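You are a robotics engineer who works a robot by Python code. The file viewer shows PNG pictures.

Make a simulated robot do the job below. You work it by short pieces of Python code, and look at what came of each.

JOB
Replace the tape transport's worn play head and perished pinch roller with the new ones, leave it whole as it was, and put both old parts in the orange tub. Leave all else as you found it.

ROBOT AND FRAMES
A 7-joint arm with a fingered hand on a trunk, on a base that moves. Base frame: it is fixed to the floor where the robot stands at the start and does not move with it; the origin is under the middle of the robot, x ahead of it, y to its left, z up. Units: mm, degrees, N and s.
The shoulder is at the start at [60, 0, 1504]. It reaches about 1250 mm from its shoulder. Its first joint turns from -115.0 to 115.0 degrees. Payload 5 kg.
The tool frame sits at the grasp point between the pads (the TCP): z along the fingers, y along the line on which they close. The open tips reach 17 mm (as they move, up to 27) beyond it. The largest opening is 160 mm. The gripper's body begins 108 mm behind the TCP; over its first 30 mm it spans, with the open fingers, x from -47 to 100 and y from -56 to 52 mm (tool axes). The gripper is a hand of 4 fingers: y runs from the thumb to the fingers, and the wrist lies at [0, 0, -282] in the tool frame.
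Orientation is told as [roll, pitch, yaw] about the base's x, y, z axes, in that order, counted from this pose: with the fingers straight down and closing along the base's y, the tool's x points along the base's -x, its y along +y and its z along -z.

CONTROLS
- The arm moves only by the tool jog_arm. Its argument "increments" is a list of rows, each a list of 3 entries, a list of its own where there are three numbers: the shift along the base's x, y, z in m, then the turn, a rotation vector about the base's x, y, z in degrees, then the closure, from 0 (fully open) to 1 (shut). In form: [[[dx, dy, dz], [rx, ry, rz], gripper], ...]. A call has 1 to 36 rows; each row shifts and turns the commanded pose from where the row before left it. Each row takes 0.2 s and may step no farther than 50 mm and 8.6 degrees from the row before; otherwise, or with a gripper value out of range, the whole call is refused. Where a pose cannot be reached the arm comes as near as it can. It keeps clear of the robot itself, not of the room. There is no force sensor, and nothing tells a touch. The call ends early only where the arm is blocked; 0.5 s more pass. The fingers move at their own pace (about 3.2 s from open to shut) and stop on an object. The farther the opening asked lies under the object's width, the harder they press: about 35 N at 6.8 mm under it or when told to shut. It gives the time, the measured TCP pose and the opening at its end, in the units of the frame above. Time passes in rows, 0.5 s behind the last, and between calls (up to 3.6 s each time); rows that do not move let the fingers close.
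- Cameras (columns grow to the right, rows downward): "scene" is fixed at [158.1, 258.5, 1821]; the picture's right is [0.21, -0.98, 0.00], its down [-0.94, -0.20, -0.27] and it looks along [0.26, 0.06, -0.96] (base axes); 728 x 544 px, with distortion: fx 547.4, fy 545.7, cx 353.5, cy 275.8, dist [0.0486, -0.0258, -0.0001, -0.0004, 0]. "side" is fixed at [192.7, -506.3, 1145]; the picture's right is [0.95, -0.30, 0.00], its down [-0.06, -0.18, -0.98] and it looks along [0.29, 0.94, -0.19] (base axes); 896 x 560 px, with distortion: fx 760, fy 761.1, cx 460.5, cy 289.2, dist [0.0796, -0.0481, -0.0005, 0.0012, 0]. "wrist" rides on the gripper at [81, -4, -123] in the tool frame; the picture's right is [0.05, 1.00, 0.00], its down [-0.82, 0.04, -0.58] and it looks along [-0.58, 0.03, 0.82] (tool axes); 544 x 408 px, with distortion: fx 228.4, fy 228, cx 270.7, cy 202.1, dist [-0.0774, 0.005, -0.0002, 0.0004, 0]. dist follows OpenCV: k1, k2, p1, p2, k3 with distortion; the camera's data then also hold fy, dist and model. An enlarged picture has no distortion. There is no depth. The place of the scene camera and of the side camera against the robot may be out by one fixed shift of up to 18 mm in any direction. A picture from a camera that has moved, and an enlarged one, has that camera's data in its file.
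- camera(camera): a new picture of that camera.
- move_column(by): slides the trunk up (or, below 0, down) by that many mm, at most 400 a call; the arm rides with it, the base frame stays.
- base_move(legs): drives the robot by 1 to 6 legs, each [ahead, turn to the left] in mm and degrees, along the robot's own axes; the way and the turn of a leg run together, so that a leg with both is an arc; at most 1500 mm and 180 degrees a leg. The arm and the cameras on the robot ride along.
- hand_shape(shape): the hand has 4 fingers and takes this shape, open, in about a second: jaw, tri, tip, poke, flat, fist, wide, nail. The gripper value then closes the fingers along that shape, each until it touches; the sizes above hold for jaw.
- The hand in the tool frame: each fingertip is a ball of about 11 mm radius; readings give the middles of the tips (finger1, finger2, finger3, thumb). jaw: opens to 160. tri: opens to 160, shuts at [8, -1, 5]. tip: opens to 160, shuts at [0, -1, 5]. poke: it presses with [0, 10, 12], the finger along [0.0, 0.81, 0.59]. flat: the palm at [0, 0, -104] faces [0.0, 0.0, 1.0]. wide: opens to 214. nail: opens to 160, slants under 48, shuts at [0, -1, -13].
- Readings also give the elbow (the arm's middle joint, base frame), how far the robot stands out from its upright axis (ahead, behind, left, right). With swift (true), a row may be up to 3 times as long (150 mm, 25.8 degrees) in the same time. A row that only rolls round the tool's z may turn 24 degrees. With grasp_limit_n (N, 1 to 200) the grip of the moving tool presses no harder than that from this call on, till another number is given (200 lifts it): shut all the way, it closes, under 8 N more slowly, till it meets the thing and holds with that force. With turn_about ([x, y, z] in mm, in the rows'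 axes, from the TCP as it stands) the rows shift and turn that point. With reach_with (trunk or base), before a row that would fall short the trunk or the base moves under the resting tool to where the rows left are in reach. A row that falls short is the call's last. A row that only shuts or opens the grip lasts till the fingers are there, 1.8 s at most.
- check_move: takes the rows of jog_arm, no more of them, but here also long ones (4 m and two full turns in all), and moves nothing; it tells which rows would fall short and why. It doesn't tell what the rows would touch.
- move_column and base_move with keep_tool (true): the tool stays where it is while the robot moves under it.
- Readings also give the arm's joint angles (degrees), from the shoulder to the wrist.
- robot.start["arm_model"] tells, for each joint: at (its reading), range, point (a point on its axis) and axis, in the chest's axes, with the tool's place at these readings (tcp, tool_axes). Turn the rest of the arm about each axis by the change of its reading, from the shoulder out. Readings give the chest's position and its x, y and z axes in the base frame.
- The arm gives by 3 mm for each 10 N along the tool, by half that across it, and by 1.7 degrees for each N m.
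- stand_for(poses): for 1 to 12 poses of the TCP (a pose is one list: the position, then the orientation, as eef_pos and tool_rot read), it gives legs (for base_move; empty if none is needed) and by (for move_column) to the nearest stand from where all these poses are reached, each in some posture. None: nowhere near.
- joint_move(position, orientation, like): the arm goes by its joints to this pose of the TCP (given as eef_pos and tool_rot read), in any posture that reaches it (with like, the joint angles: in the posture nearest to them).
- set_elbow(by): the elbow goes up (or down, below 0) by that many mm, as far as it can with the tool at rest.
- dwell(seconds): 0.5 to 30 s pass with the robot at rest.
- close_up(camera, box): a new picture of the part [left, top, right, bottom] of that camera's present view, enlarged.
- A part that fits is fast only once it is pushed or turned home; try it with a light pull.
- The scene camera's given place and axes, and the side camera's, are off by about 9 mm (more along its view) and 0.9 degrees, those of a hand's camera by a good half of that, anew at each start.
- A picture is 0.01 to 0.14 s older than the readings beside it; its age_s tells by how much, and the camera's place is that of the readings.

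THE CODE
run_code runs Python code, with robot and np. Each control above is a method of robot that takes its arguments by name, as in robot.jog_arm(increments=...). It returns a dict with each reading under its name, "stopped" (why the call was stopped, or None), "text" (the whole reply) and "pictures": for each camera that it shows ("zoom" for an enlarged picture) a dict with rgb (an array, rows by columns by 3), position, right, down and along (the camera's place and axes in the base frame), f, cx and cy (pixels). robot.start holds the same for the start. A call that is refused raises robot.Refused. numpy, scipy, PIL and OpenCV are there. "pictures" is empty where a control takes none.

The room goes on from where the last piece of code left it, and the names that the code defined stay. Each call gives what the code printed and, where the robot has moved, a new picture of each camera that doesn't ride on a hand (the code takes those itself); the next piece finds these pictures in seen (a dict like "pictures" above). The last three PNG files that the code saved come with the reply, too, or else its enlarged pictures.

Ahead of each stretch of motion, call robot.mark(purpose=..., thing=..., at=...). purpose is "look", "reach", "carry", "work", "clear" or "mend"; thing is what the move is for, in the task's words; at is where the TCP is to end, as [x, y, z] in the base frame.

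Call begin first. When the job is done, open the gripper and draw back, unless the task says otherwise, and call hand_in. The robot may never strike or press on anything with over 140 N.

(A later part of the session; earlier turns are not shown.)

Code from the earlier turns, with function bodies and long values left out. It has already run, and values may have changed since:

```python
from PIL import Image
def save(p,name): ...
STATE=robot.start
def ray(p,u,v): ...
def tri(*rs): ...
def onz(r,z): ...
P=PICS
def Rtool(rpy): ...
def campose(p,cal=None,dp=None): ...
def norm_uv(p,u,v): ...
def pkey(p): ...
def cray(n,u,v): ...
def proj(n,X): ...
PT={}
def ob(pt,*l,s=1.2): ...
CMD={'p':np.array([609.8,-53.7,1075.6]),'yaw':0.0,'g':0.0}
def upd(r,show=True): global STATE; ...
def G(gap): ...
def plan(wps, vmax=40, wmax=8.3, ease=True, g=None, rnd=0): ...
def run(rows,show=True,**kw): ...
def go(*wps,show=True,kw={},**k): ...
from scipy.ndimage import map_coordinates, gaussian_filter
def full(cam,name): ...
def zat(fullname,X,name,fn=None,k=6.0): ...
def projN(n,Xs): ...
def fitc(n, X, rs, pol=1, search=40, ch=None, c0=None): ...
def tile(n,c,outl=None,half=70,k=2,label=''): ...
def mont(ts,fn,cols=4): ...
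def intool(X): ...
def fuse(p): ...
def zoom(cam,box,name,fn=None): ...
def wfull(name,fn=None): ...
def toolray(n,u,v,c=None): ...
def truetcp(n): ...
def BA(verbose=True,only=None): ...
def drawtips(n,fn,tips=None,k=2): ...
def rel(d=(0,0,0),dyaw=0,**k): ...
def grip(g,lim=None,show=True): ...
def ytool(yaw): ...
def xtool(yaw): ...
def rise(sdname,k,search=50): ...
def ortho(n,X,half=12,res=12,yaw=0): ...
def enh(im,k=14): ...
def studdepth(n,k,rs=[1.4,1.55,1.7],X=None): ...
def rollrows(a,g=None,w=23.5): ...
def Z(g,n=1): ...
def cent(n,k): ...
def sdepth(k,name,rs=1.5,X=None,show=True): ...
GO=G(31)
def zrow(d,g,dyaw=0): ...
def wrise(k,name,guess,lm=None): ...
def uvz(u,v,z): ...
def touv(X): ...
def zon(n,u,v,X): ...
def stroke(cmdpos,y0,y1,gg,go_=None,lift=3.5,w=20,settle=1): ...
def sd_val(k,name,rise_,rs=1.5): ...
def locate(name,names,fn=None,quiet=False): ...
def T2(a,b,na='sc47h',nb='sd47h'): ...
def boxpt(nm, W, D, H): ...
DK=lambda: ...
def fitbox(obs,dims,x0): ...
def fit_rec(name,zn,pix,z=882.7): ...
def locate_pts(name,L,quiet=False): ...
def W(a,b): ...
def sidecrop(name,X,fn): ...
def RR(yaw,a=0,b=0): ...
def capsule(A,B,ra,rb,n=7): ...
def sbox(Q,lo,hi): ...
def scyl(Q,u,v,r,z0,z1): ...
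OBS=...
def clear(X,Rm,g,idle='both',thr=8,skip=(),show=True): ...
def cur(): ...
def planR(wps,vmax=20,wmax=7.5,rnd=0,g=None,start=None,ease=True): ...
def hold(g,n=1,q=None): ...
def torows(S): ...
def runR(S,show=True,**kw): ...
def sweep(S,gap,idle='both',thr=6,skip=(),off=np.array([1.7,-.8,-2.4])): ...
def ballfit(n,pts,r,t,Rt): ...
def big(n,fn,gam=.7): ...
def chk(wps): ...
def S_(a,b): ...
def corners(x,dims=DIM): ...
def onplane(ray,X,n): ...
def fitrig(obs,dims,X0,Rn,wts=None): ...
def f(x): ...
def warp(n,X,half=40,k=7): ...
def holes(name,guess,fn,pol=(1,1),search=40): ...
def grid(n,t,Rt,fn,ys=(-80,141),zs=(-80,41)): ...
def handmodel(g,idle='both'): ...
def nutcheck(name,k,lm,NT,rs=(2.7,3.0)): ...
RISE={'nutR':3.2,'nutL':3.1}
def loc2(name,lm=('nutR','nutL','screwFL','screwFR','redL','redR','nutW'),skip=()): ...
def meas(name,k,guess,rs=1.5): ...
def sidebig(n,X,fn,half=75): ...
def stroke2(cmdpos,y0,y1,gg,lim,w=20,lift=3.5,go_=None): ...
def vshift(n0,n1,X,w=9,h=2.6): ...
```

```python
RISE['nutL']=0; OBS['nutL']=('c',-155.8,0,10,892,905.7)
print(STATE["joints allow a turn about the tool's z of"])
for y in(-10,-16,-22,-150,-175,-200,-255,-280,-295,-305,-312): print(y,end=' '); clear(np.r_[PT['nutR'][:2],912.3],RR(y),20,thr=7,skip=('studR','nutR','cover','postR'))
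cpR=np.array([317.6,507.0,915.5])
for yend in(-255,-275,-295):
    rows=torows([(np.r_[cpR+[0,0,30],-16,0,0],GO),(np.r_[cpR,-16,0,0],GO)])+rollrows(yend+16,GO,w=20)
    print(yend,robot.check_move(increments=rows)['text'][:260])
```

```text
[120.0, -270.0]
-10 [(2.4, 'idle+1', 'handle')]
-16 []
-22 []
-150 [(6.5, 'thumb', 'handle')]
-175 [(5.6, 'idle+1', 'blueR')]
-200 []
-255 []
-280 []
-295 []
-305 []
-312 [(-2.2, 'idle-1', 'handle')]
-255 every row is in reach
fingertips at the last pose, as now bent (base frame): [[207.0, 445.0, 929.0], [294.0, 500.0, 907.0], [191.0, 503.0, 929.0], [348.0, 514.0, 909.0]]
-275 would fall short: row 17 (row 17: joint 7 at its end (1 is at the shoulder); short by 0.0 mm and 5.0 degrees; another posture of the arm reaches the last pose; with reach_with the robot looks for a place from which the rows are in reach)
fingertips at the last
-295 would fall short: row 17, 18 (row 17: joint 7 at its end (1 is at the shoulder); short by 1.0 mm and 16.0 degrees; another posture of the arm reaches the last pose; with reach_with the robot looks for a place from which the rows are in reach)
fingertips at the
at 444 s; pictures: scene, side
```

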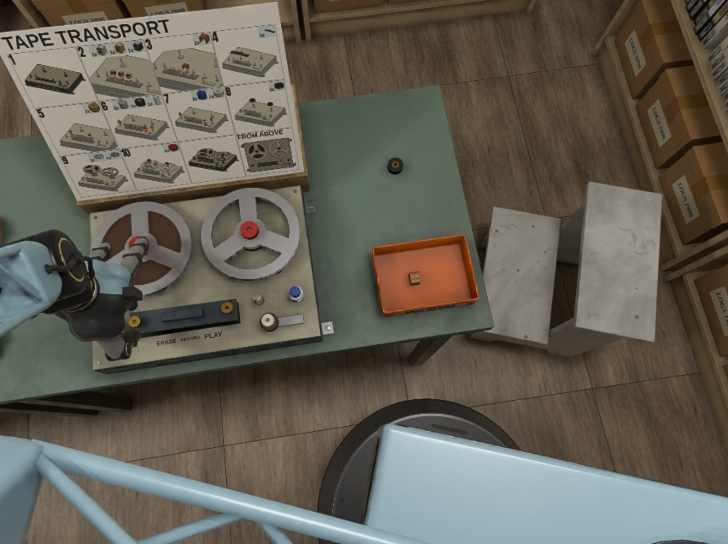

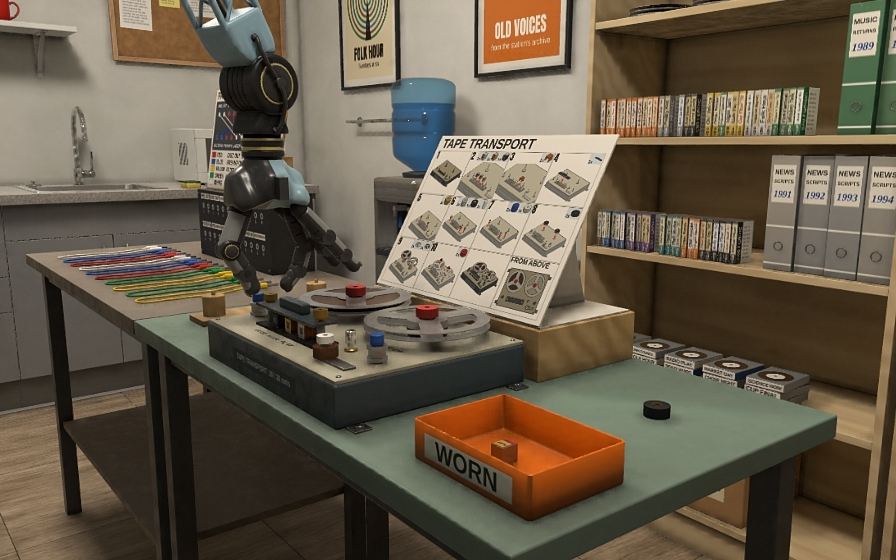

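```python
import inspect
print(CMD, {k:STATE[k] for k in ('eef_pos','tool_rot')})
cpR=np.array([317.6,507.0,915.5])
S=planR([([263,653.1,945],-65,0,0),([317.6,507,945],-20,0,0),([317.6,507,930],-16,0,0)],vmax=22,wmax=7.5,rnd=12,g=GO)
sweep(S,31,idle='both',thr=10)
print(robot.check_move(increments=torows(S))['text'][:300])
```

```text
{'p': array([263. , 653.1, 927. ]), 'yaw': -70.00000000000004, 'g': 0.80625, 'a': 0.0, 'b': 0.0} {'eef_pos': [264.6, 653.7, 925.0], 'tool_rot': [0.4, 0.1, -69.9]}
11 rows [((9.2, 10), ('finger', 'nutR'))]
every row is in reach
fingertips at the last pose, as now bent (base frame): [[325.0, 635.0, 943.0], [327.0, 532.0, 922.0], [383.0, 619.0, 943.0], [312.0, 479.0, 924.0]]
at 444 s; pictures: scene, side
```

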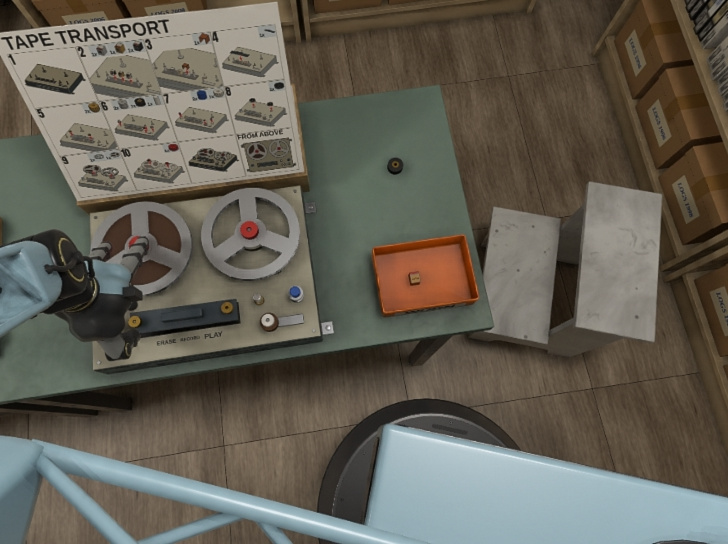

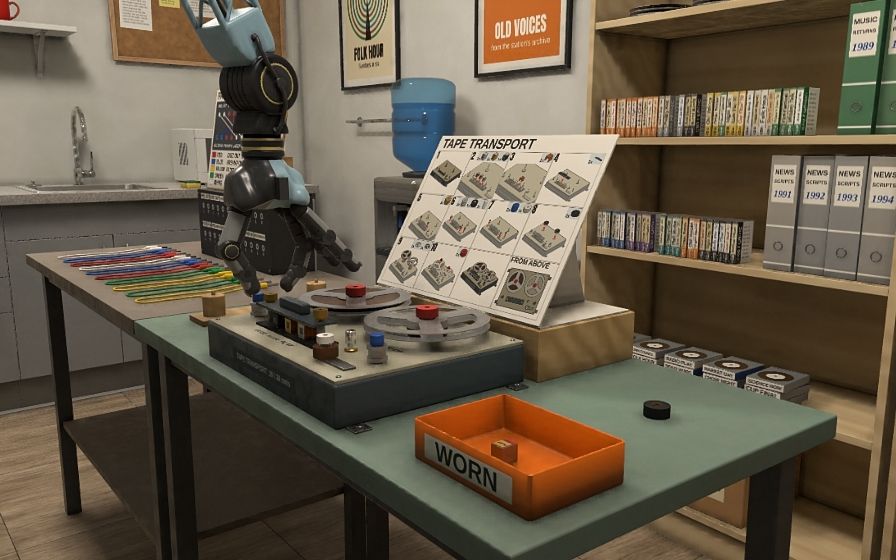

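```python
robot.mark(purpose='reach',thing='right brass cover nut',at=[319.2,506.9,913])
S=planR([([263,653.1,947],-65,0,0),([317.6,507,947],-20,0,0),([317.6,507,931],-16,0,0)],vmax=20,wmax=7.5,rnd=12,g=GO)
runR(S,grasp_limit_n=15)
t,Rt=meas('r0','nutR',3.2); print(t, t-CMD['p'])
```

```text
t 446.9 pos [317.3, 506.1, 928.9] rot [0.2, 0.5, -15.9] gap 30.7 stop None | cmd [317.6 507.  931. ] -16.0 0.806
   tips [[30.3, 124.2, -14.9], [0.3, 26.1, 6.3], [-29.8, 125.1, -14.9], [0.0, -27.6, 3.7]] J [-65.8, 66.4, -3.8, 107.5, 33.4, 7.2, -42.9] elb [253.5, 434.8, 1662.1]
   used ['nutL', 'screwFR', 'redR', 'nutW'] r0 true [318.6  506.05 928.53] uv [ 0.6  -0.91] true-cmd [ 1.   -0.95 -2.47] res [-0.   0.2 -0.3  0.   0.3 -0.3  0.2  0. ]
    nutR rise 3.31 side [0.01 0.04] in tool [-0.51  0.97 19.51] s 0.84
r0s nutR stud depth 4.12 contrast 37.7 hole r 2.85
[318.60180096 506.04639058 928.53071341] [ 1.00180096 -0.95360942 -2.46928659]
at 447 s; pictures: scene, side, a.png
```

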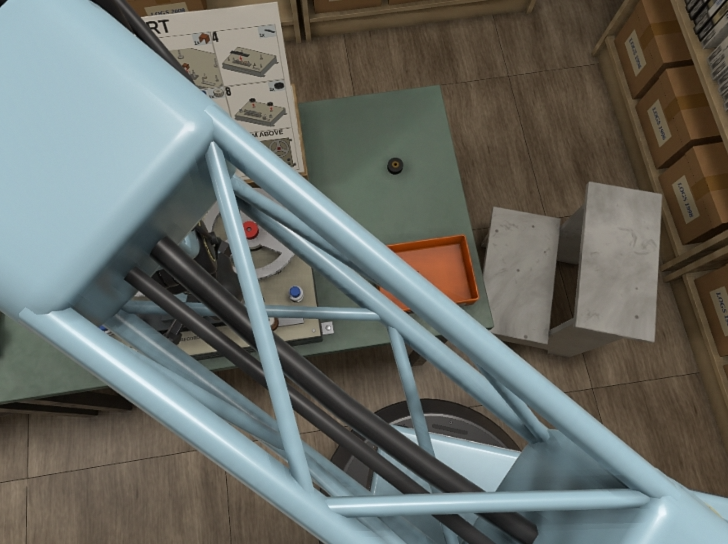

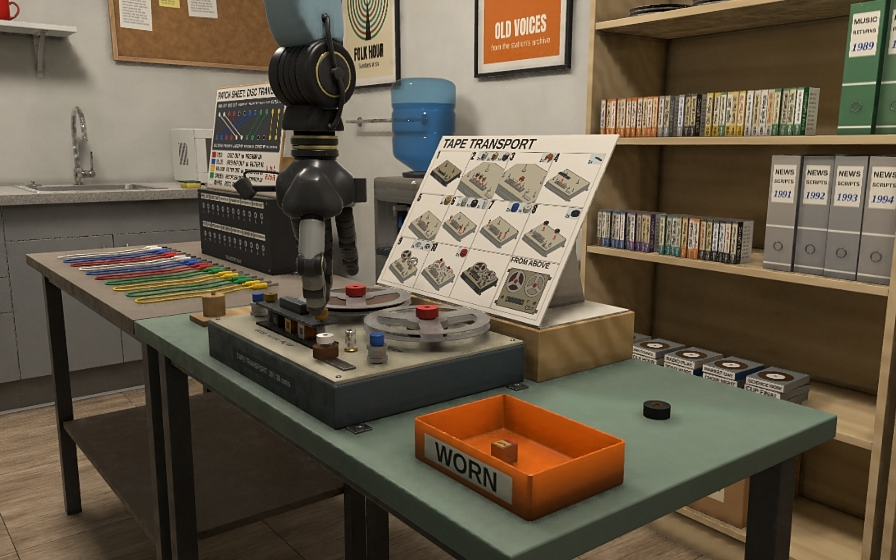

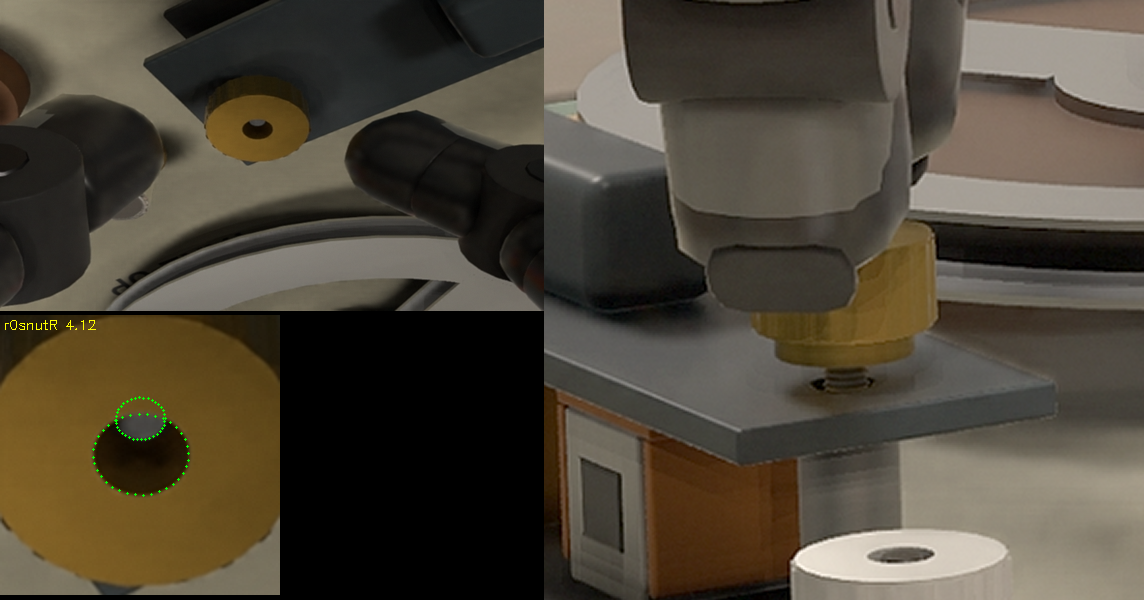

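```python
cpR=np.array([317.9,507.5,915.5])
robot.mark(purpose='work',thing='right brass cover nut',at=[319.2,506.9,913])
d=cpR-CMD['p']
a=zrow(d*.45,GO)+zrow(d*.35,GO)+zrow(d*.2,GO)+Z(GO,1)+Z(G(13))
run(a,grasp_limit_n=15)
assert abs(STATE['eef_pos'][2]-913.2)<2.5
run(rollrows(-255-CMD['yaw'],G(13),w=20))
t,Rt=meas('r1','nutR',2.7)
```

```text
t 449.3 pos [318.5, 507.6, 912.8] rot [0.2, 0.5, -16.0] gap 16.4 stop None | cmd [317.9 507.5 915.5] -16.0 0.919
   tips [[30.2, 106.3, -0.8], [0.4, 17.0, 5.4], [-29.6, 108.1, -1.6], [0.2, -18.9, 2.8]] J [-65.2, 68.1, -3.3, 106.3, 33.2, 6.4, -42.9] elb [258.9, 434.4, 1647.7]
t 452.6 pos [317.5, 507.6, 913.5] rot [0.2, 0.1, 104.9] gap 16.1 stop None | cmd [317.9 507.5 915.5] -255.0 0.919
   tips [[30.0, 95.3, 3.8], [0.4, 17.0, 5.4], [-29.7, 95.4, 4.5], [0.2, -18.9, 2.8]] J [-87.9, 74.5, -29.4, 106.0, 86.7, 28.5, 158.4] elb [94.3, 492.0, 1600.1]
   used ['nutL', 'screwFL', 'redR', 'nutW'] r1 true [319.71 508.07 912.71] uv [-0.91  0.84] true-cmd [ 1.81  0.57 -2.79] res [-0.2 -0.6 -0.   0.4 -0.   0.5 -0.1 -0.2]
    nutR rise 2.77 side [0.05 0.02] in tool [0.97 0.67 4.24] s 1.69
r1s nutR stud depth 5.34 contrast 16.5 hole r 2.84
at 453 s; pictures: scene, side, a.png
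```

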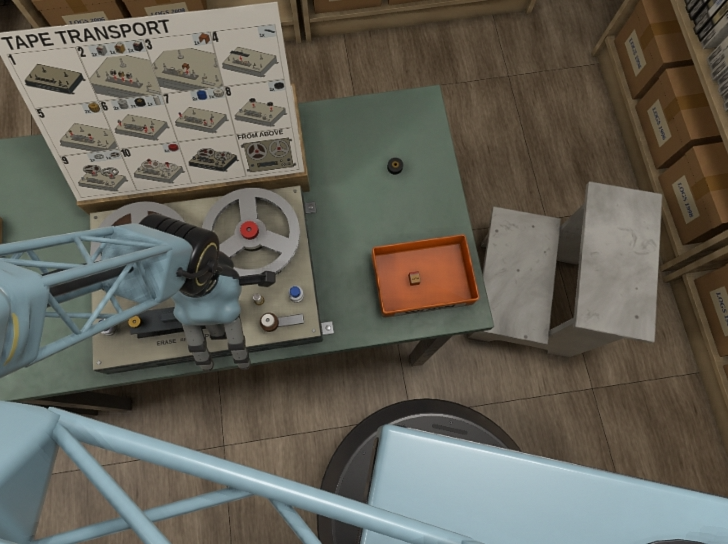

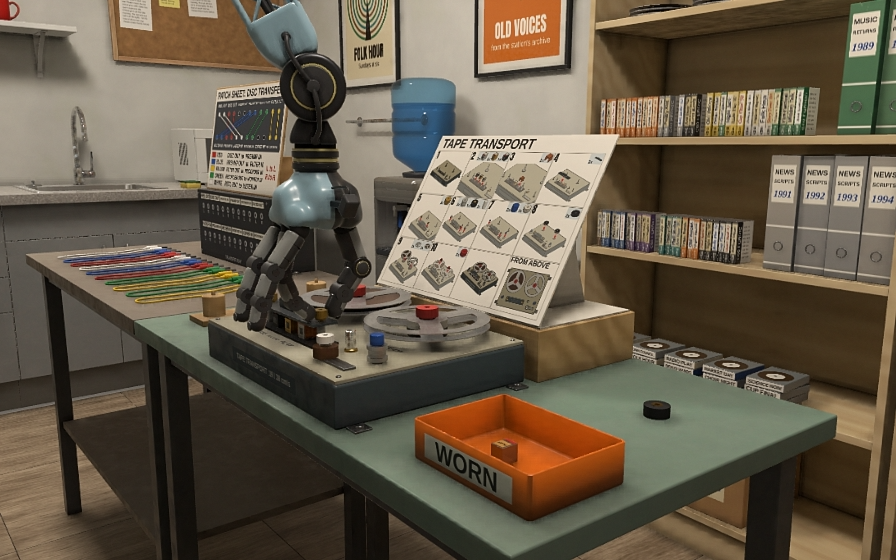

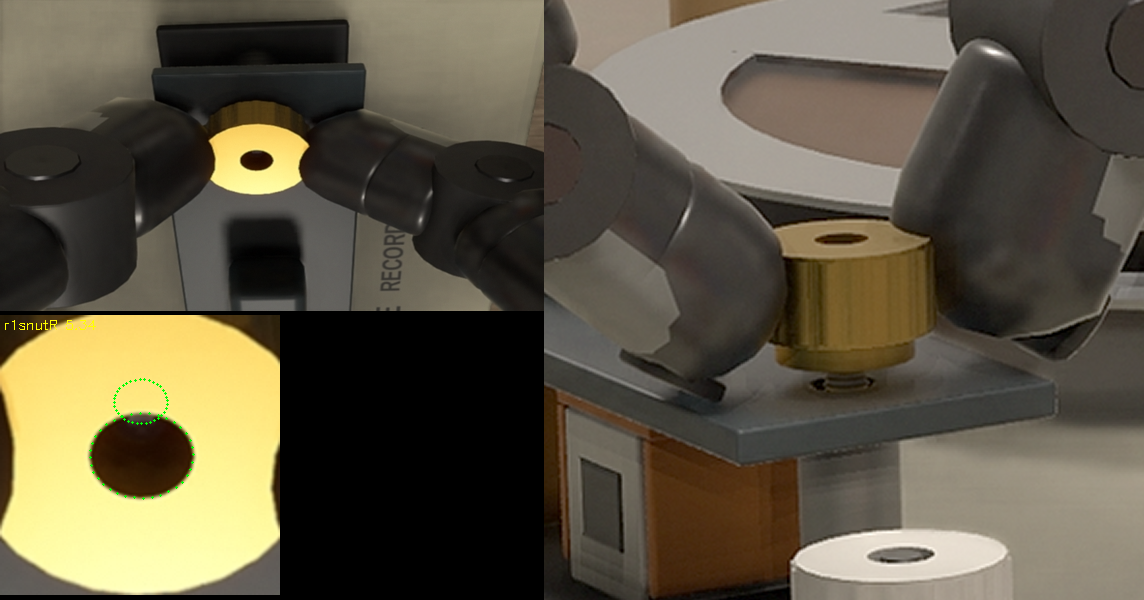

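```python
cpR=np.array([317.7,507.2,915.4])
stroke2(cpR,-16,-255,G(13),15); t,Rt=meas('r2','nutR',2.25)
assert 15<STATE['gripper_opening']<18 if 'gripper_opening' in STATE else True
cpR[2]=915.3
stroke2(cpR,-16,-255,G(13),15); t,Rt=meas('r3','nutR',1.7)
```

```text
t 461.5 pos [319.2, 506.3, 911.7] rot [0.4, 0.1, 104.8] gap 18.1 stop None | cmd [317.7 507.2 915.4] -255.0 0.919
   tips [[30.0, 95.1, 5.1], [-0.1, 17.2, 5.1], [-29.7, 95.4, 4.5], [0.2, -18.9, 2.8]] J [-85.9, 73.7, -27.1, 105.8, 84.8, 26.4, 159.0] elb [110.6, 491.7, 1608.7]
   used ['nutL', 'screwFL', 'redR', 'nutW'] r2 true [319.88 507.08 911.99] uv [0.08 0.65] true-cmd [ 2.18 -0.12 -3.41] res [-0.2 -0.5 -0.2  0.2 -0.1  0.6  0.2 -0.2]
    nutR rise 2.12 side [0.09 0.03] in tool [-0.02  0.53  4.16] s 1.51
r2s nutR stud depth 4.44 contrast 49.2 hole r 2.83
t 470.4 pos [319.8, 506.6, 912.5] rot [0.4, 0.0, 104.7] gap 15.8 stop None | cmd [317.7 507.2 915.3] -255.0 0.919
   tips [[30.0, 95.1, 5.1], [0.4, 17.4, 6.1], [-30.3, 93.7, 4.8], [0.2, -18.9, 2.8]] J [-86.1, 73.8, -27.3, 105.8, 85.1, 26.7, 158.9] elb [110.3, 484.7, 1605.3]
   used ['nutL', 'screwFL', 'redR', 'nutW'] r3 true [319.65 507.64 912.48] uv [-0.53  0.63] true-cmd [ 1.95  0.44 -2.82] res [-0.3 -0.6  0.1  0.3 -0.1  0.5  0.1 -0.1]
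    nutR rise 1.64 side [0.03 0.01] in tool [0.59 0.49 5.14] s 1.39
r3s nutR stud depth 2.62 contrast 78.7 hole r 2.85
at 470 s; pictures: scene, side, a.png
```

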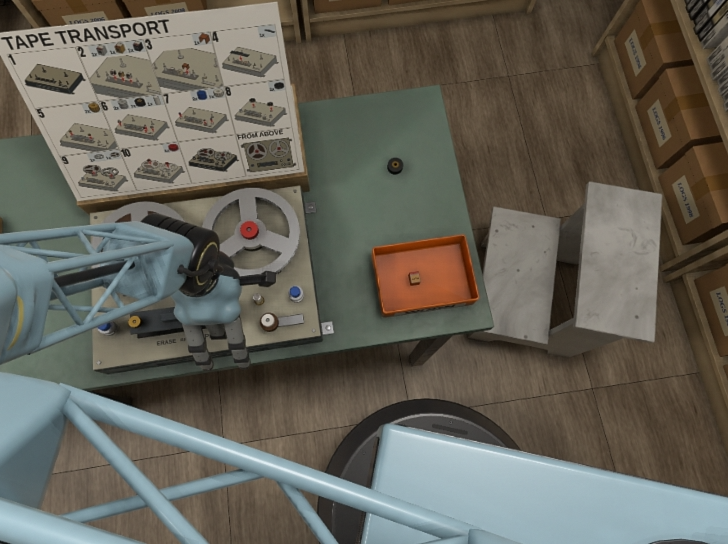

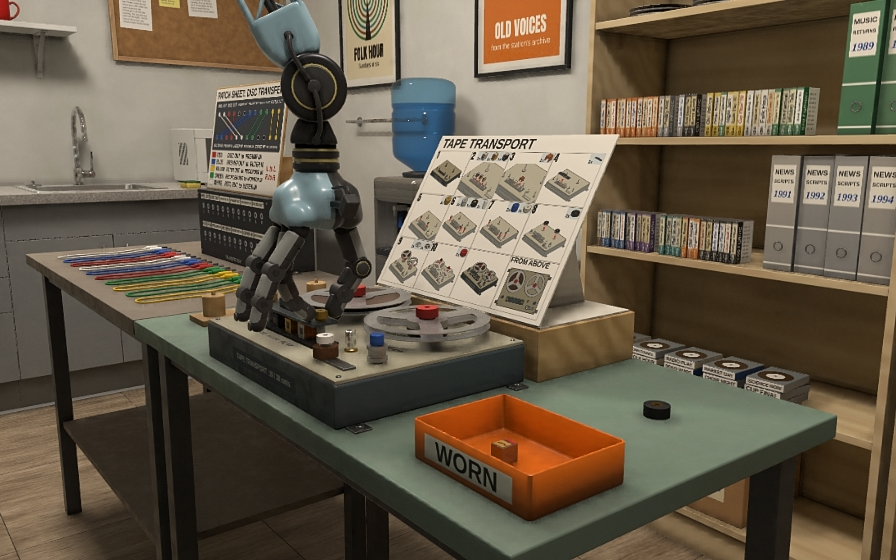

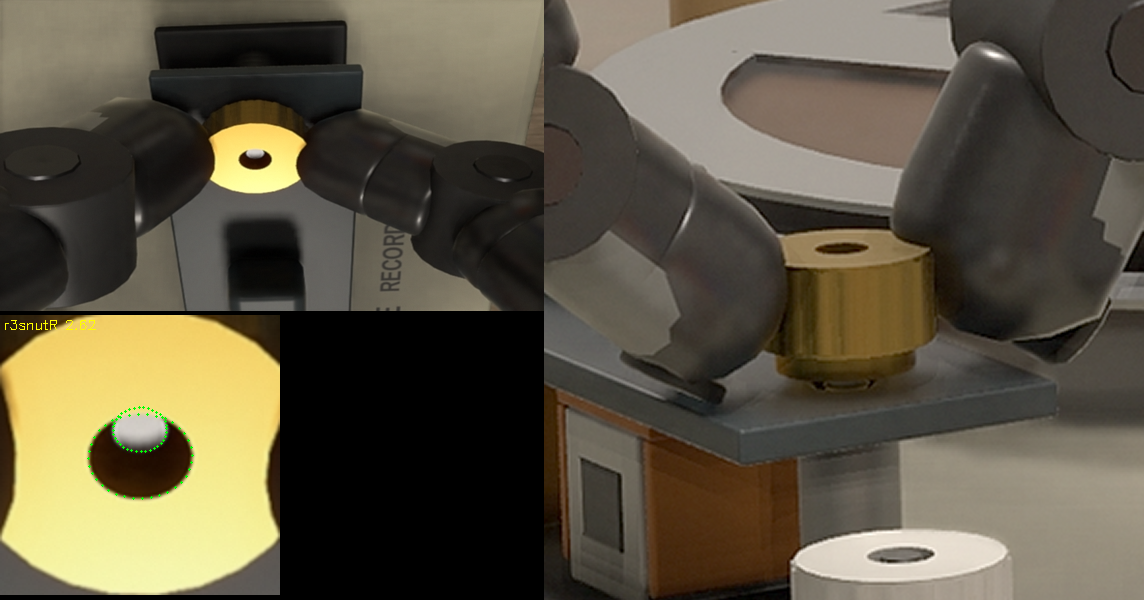

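```python
cpR[2]=915.15
stroke2(cpR,-16,-255,G(13),15); t,Rt=meas('r4','nutR',1.1)
assert 14<STATE['opening']<20 if 'opening' in STATE else True
print(STATE.keys())
```

```text
t 479.1 pos [318.1, 506.2, 912.1] rot [0.3, 0.2, 104.6] gap 15.4 stop None | cmd [317.7 507.2 915.2] -255.0 0.919
   tips [[29.9, 98.3, 4.2], [0.4, 17.4, 6.1], [-30.1, 95.2, 4.0], [0.3, -19.4, 4.5]] J [-86.4, 73.7, -27.7, 106.0, 85.2, 26.9, 158.9] elb [105.0, 489.9, 1604.3]
   used ['nutL', 'screwFL', 'redR', 'nutW'] r4 true [319.36 507.2  912.13] uv [-0.22  0.21] true-cmd [ 1.66  0.   -3.02] res [ 0.1 -0.4  0.4  0.2  0.   1.  -0.4 -0.5]
    nutR rise 1.08 side [0.01 0.  ] in tool [0.22 0.14 5.35] s 1.52
r4s nutR stud depth 1.94 contrast 136.3 hole r 2.87
dict_keys(['stopped', 'text', 't', 'eef_pos', 'tool_rot', 'finger_gap', 'shape', 'fingertips', 'joint angles', 'elbow', "joints allow a turn about the tool's z of", 'trunk travel left (down, up)', 'robot x, y, heading', 'stands out', 'chest position', 'chest axes', 'pictures'])
at 479 s; pictures: scene, side, a.png
```

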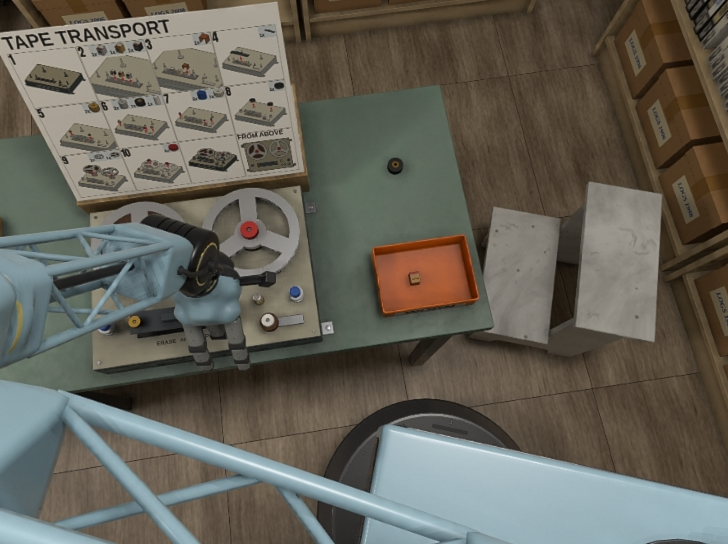

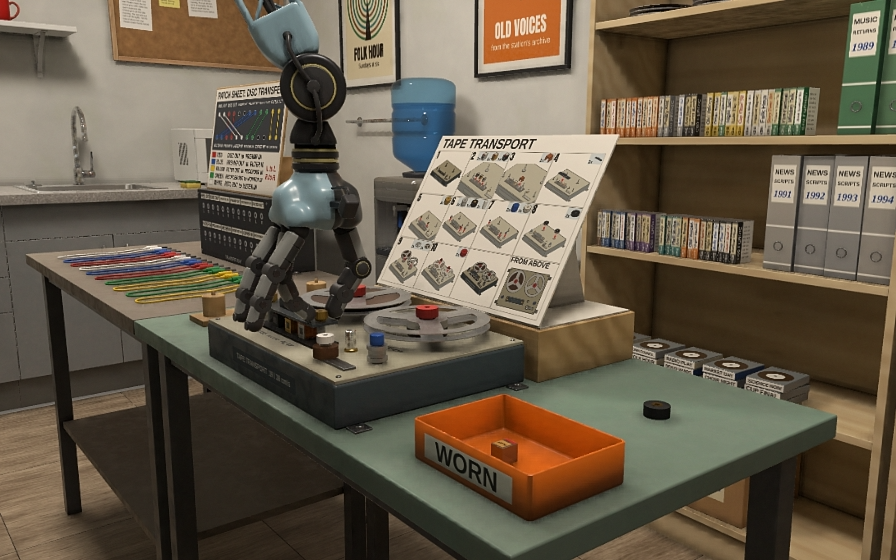

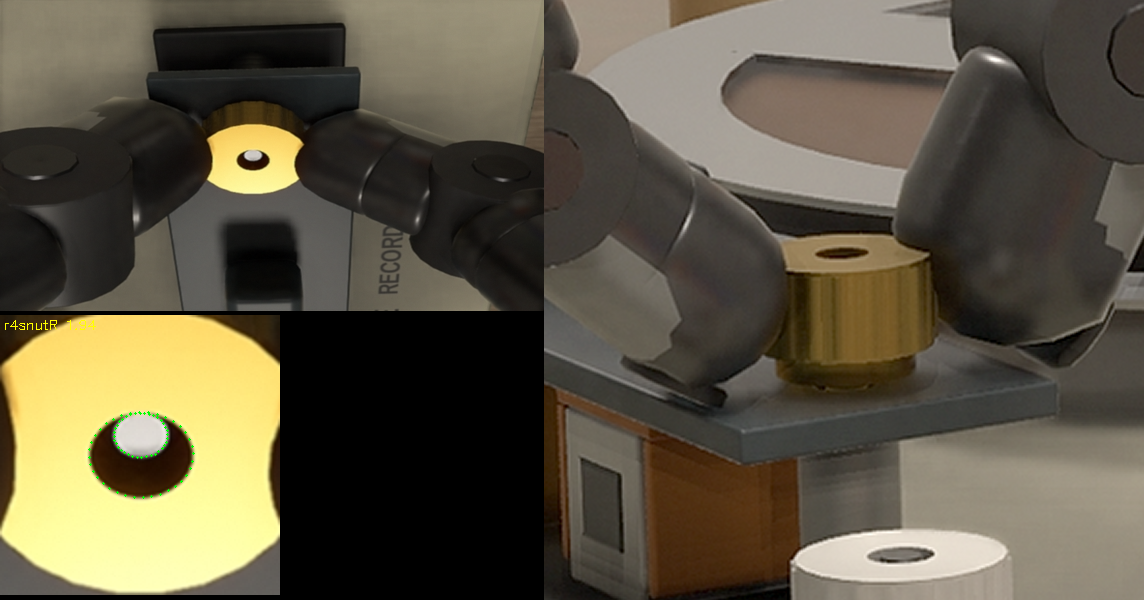

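```python
cpR[2]=915.1
stroke2(cpR,-16,-255,G(13),15); t,Rt=meas('r5','nutR',0.55)
```

```text
t 487.9 pos [319.1, 507.8, 911.8] rot [0.2, 0.0, 104.5] gap 17.3 stop None | cmd [317.7 507.2 915.1] -255.0 0.919
   tips [[30.3, 94.7, 4.9], [-0.5, 17.2, 4.1], [-30.2, 94.1, 3.7], [0.1, -19.2, 2.7]] J [-86.8, 73.9, -28.1, 106.0, 85.5, 27.2, 159.1] elb [103.4, 489.2, 1604.2]
   used ['nutL', 'screwFL', 'redR', 'nutW'] r5 true [319.65 507.81 912.41] uv [-0.69  0.69] true-cmd [ 1.95  0.61 -2.69] res [-0.2 -0.5  0.1  0.1 -0.3  0.5  0.2 -0.1]
    nutR rise 0.52 side [-0.01 -0.  ] in tool [0.76 0.6  6.19] s 1.69
r5s nutR stud depth 1.5 contrast 132.9 hole r 2.85
at 488 s; pictures: scene, side, a.png
```

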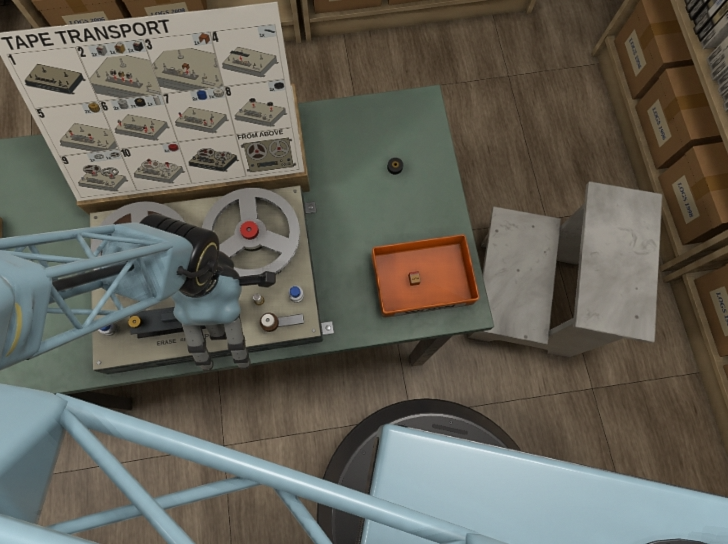

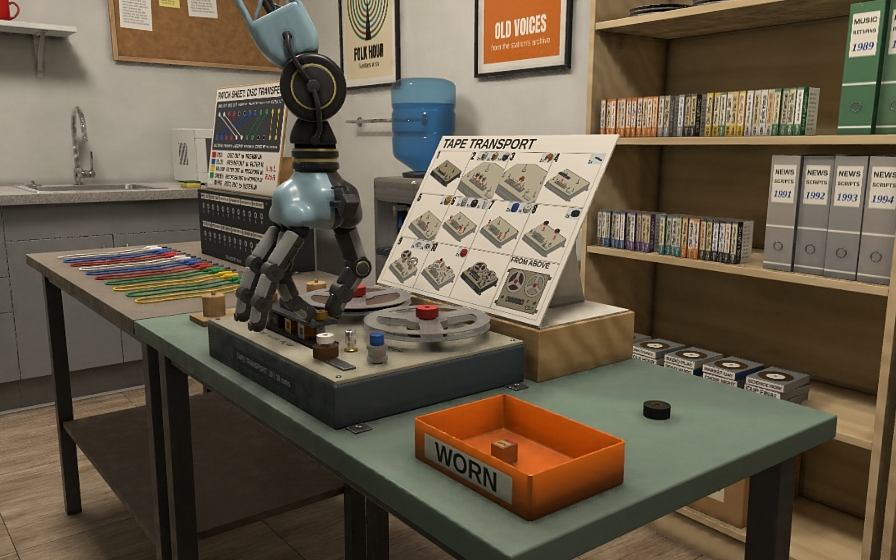

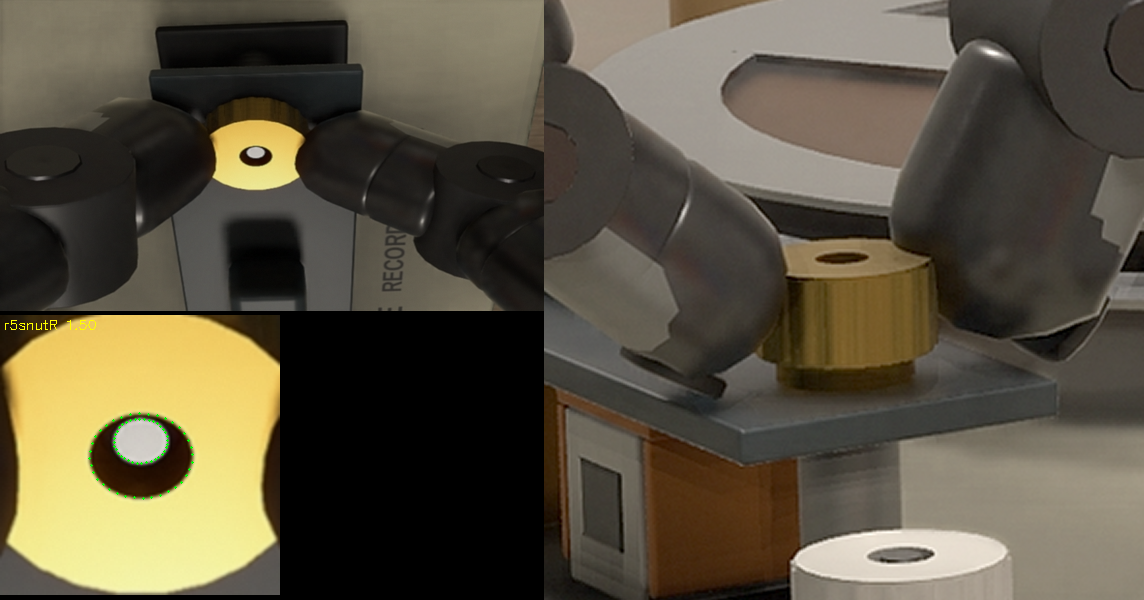

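```python
cpR[2]=915.0
stroke2(cpR,-16,-255,G(13),15); t,Rt=meas('r6','nutR',0.0)
```

```text
t 496.8 pos [319.3, 507.5, 912.0] rot [0.1, 0.0, 104.6] gap 16.7 stop None | cmd [317.7 507.2 915. ] -255.0 0.919
   tips [[29.5, 95.8, 5.2], [0.2, 16.6, 5.9], [-30.1, 93.5, 5.9], [0.1, -19.2, 2.7]] J [-86.8, 73.8, -28.1, 106.0, 85.6, 27.2, 158.9] elb [103.4, 489.2, 1604.2]
   used ['nutL', 'screwFL', 'redR', 'nutW'] r6 true [319.82 507.54 912.71] uv [-0.38  0.76] true-cmd [ 2.12  0.34 -2.29] res [-0.1 -0.2  0.4  0.3 -0.1  0.7 -0.2 -0.4]
    nutR rise -0.03 side [0.03 0.01] in tool [0.45 0.65 7.04] s 1.73
r6s nutR stud depth 0.96 contrast 137.7 hole r 2.84
at 497 s; pictures: scene, side, a.png
```

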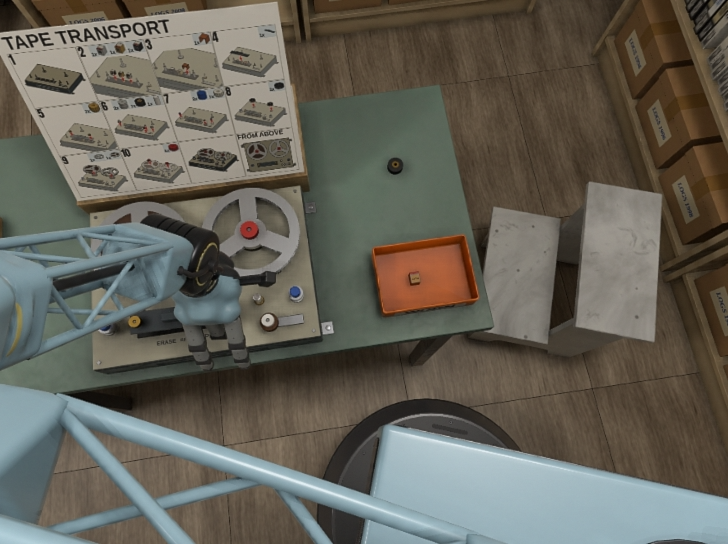

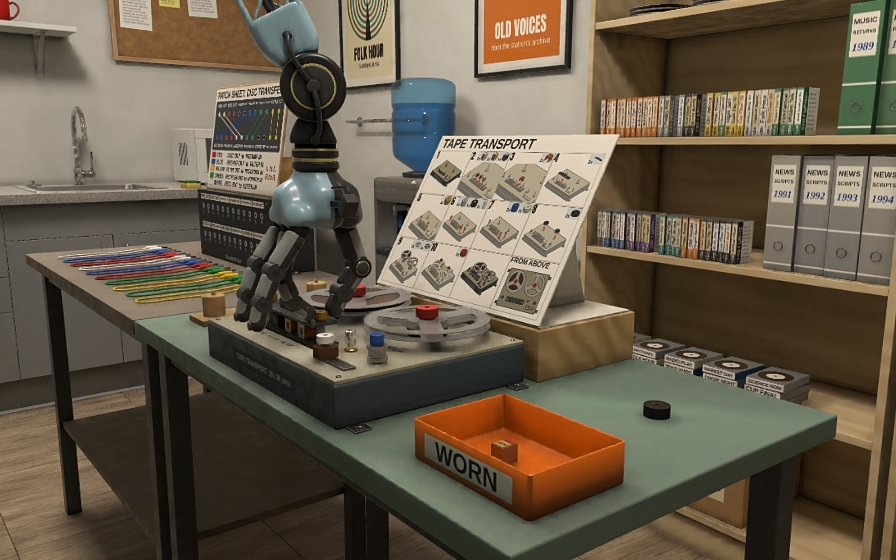

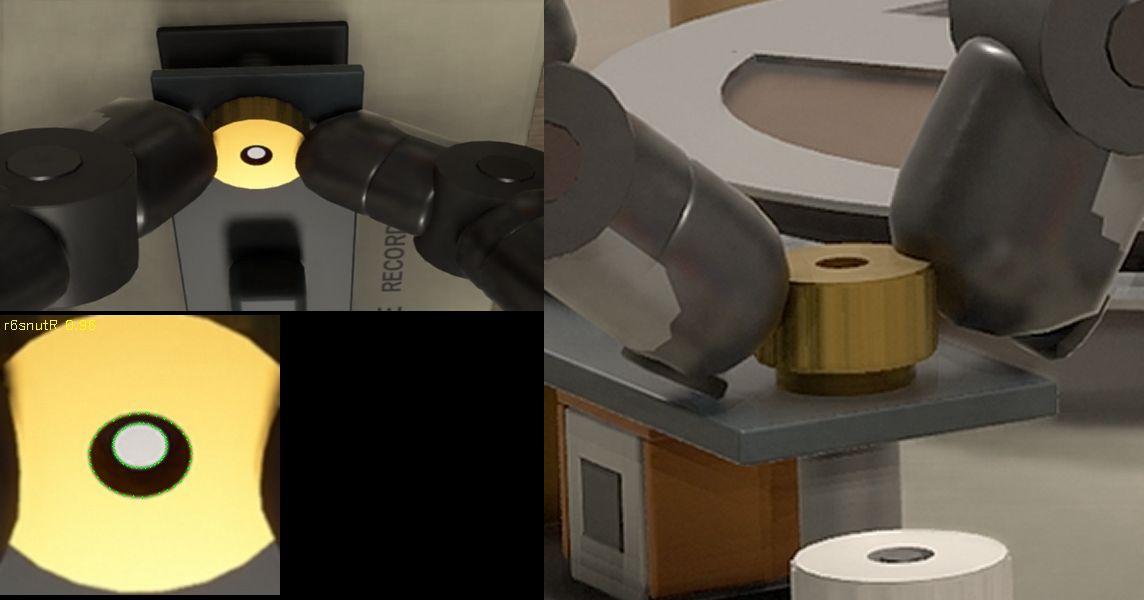

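```python
print(OBS)
for y in range(-280,41,10):
    print(y,end=' '); clear(np.r_[PT['nutW'][:2],898.5],RR(y,0,0),24,'both',thr=6,skip=('nutW','oldroller'))
sidecrop('wz',PT['nutW']-[0,0,10],'b.png')
```

```text
{'table': ('b', (-700, -87, 760), (478, 455, 799.2)), 'deck': ('b', (-247, -62, 799), (151, 232, 859)), 'plate': ('b', (-176, -20.4, 859), (20, 19, 863)), 'play': ('b', (-45.9, -11, 863), (-28.1, 10.8, 882.8)), 'rec': ('b', (-87.3, -11, 863), (-69.4, 10.8, 882.8)), 'erase': ('b', (-128.4, -11, 863), (-110.6, 10.8, 882.8)), 'postR': ('c', 0, 0, 5.5, 863, 888), 'studR': ('c', 0, 0, 2.5, 888, 904.8), 'postL': ('c', -155.8, 0, 5.5, 863, 888), 'studL': ('c', -155.8, 0, 2.5, 888, 904.8), 'reelR': ('c', 50, 140, 89, 870, 888), 'reelL': ('c', -146, 140, 89, 870, 888), 'redR': ('c', 50, 140, 14, 888, 901.7), 'redL': ('c', -146, 140, 14, 888, 901.7), 'capstan': ('c', 49, 17, 7.5, 859, 887), 'blueR': ('c', 117, 15, 8.5, 859, 896.4), 'blueL': ('c', -212, 15, 13, 859, 896.4), 'nutW': ('c', 64, -28, 11, 878, 890.8), 'oldroller': ('c', 64, -28, 16.3, 862, 878), 'block': ('b', (-260, 245, 799), (168, 455, 885)), 'tubL': ('b', (268, -35.5, 799), (271, 94, 843)), 'tubR': ('b', (444, -35.5, 799), (447, 94, 843)), 'tubB': ('b', (268, 91, 799), (447, 94, 843)), 'tubF': ('b', (268, -35.5, 799), (447, -32.5, 843)), 'roller': ('c', 346.3, 273.8, 16.3, 799, 814), 'cover': ('b', (-169.5, -19, 888), (13.5, 19, 892.2)), 'handle': ('b', (-112, -8, 892), (-44, 8, 908.2)), 'blueRf': ('c', 117, 15, 13, 859, 884), 'nutR': ('c', 0, 0, 10, 892, 909), 'nutL': ('c', -155.8, 0, 10, 892, 905.7)}
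-280 []
-270 []
-260 []
-250 []
-240 [(4.4, 'thumb', 'capstan')]
-230 [(3.8, 'thumb', 'capstan')]
-220 [(4.7, 'thumb', 'capstan')]
-210 []
-200 []
-190 []
-180 []
-170 []
-160 []
-150 []
-140 []
-130 []
-120 []
-110 [(-4.0, 'idle+1', 'reelR')]
-100 [(-5.0, 'idle+1', 'reelR')]
-90 [(-5.0, 'idle+1', 'reelR')]
-80 [(-5.0, 'idle+1', 'reelR'), (1.7, 'idle-1', 'reelR')]
-70 [(-5.0, 'idle+1', 'reelR'), (-5.0, 'idle-1', 'reelR')]
-60 [(-5.0, 'idle+1', 'reelR'), (-5.0, 'idle-1', 'reelR'), (5.1, 'finger', 'capstan')]
-50 [(-5.0, 'idle-1', 'reelR'), (1.0, 'idle+1', 'reelR'), (4.4, 'finger', 'capstan')]
-40 [(-5.0, 'idle-1', 'reelR'), (5.4, 'finger', 'capstan')]
-30 [(-5.0, 'idle-1', 'reelR'), (-3.9, 'idle+1', 'cover'), (3.6, 'idle+1', 'nutR')]
-20 [(-9.2, 'idle+1', 'cover'), (-4.3, 'idle-1', 'reelR'), (0.2, 'idle+1', 'play'), (1.0, 'idle+1', 'handle'), (1.4, 'idle+1', 'nutR')]
-10 [(-13.4, 'idle+1', 'handle'), (-9.2, 'idle+1', 'cover'), (0.2, 'idle+1', 'play')]
0 [(-7.0, 'idle+1', 'cover'), (-5.1, 'idle+1', 'handle'), (3.1, 'idle-1', 'cover'), (5.1, 'idle+1', 'play')]
10 [(-9.2, 'idle-1', 'cover'), (2.6, 'idle-1', 'nutR'), (3.1, 'idle-1', 'handle'), (3.3, 'idle-1', 'play')]
20 [(-13.2, 'idle-1', 'handle'), (-9.2, 'idle-1', 'cover'), (0.2, 'idle-1', 'play'), (1.9, 'idle-1', 'nutR')]
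30 [(-9.2, 'idle-1', 'cover'), (-4.0, 'idle-1', 'handle'), (0.6, 'idle-1', 'play')]
40 [(1.1, 'idle-1', 'cover')]
at 497 s; pictures: b.png
```

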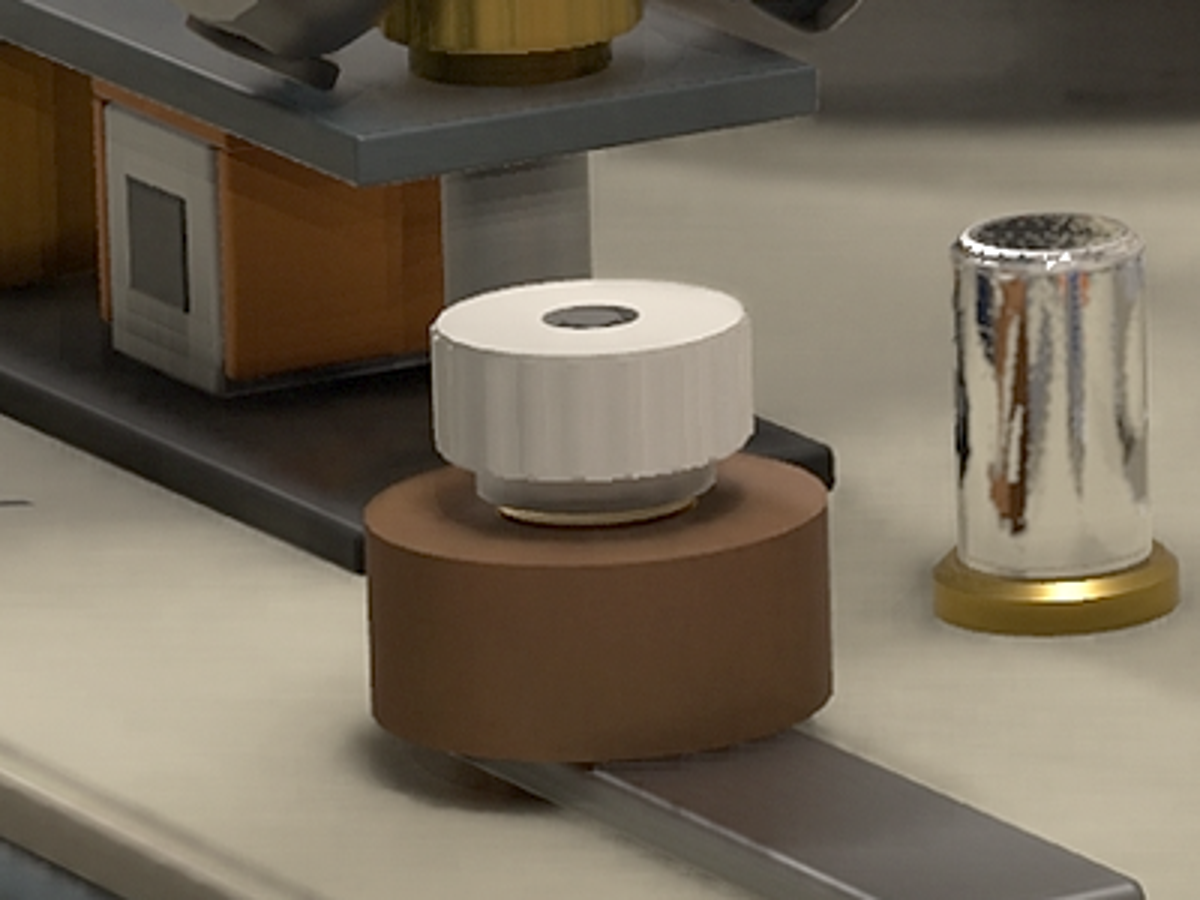

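```python
cpR[2]=914.9
stroke2(cpR,-195,-255,G(12),20,w=15); t,Rt=meas('r7','nutR',0.0)
```

```text
t 502.3 pos [319.0, 508.0, 913.5] rot [0.2, 0.0, 104.4] gap 17.2 stop None | cmd [317.7 507.2 914.9] -255.0 0.925
   tips [[30.0, 99.8, 3.3], [-0.2, 16.6, 4.8], [-29.7, 106.5, 0.1], [0.1, -19.2, 2.7]] J [-86.9, 73.8, -28.2, 106.0, 85.3, 27.4, 159.5] elb [101.8, 487.3, 1606.2]
   used ['nutL', 'screwFL', 'redR', 'nutW'] r7 true [319.6  507.88 913.5 ] uv [-0.77  0.67] true-cmd [ 1.9   0.68 -1.4 ] res [-0.3 -0.4 -0.2  0.  -0.1  0.2  0.2 -0.1]
    nutR rise -0.18 side [0.06 0.02] in tool [0.84 0.48 7.98] s 1.66
r7s nutR stud depth 0.84 contrast 132.9 hole r 2.83
at 502 s; pictures: scene, side, a.png
```

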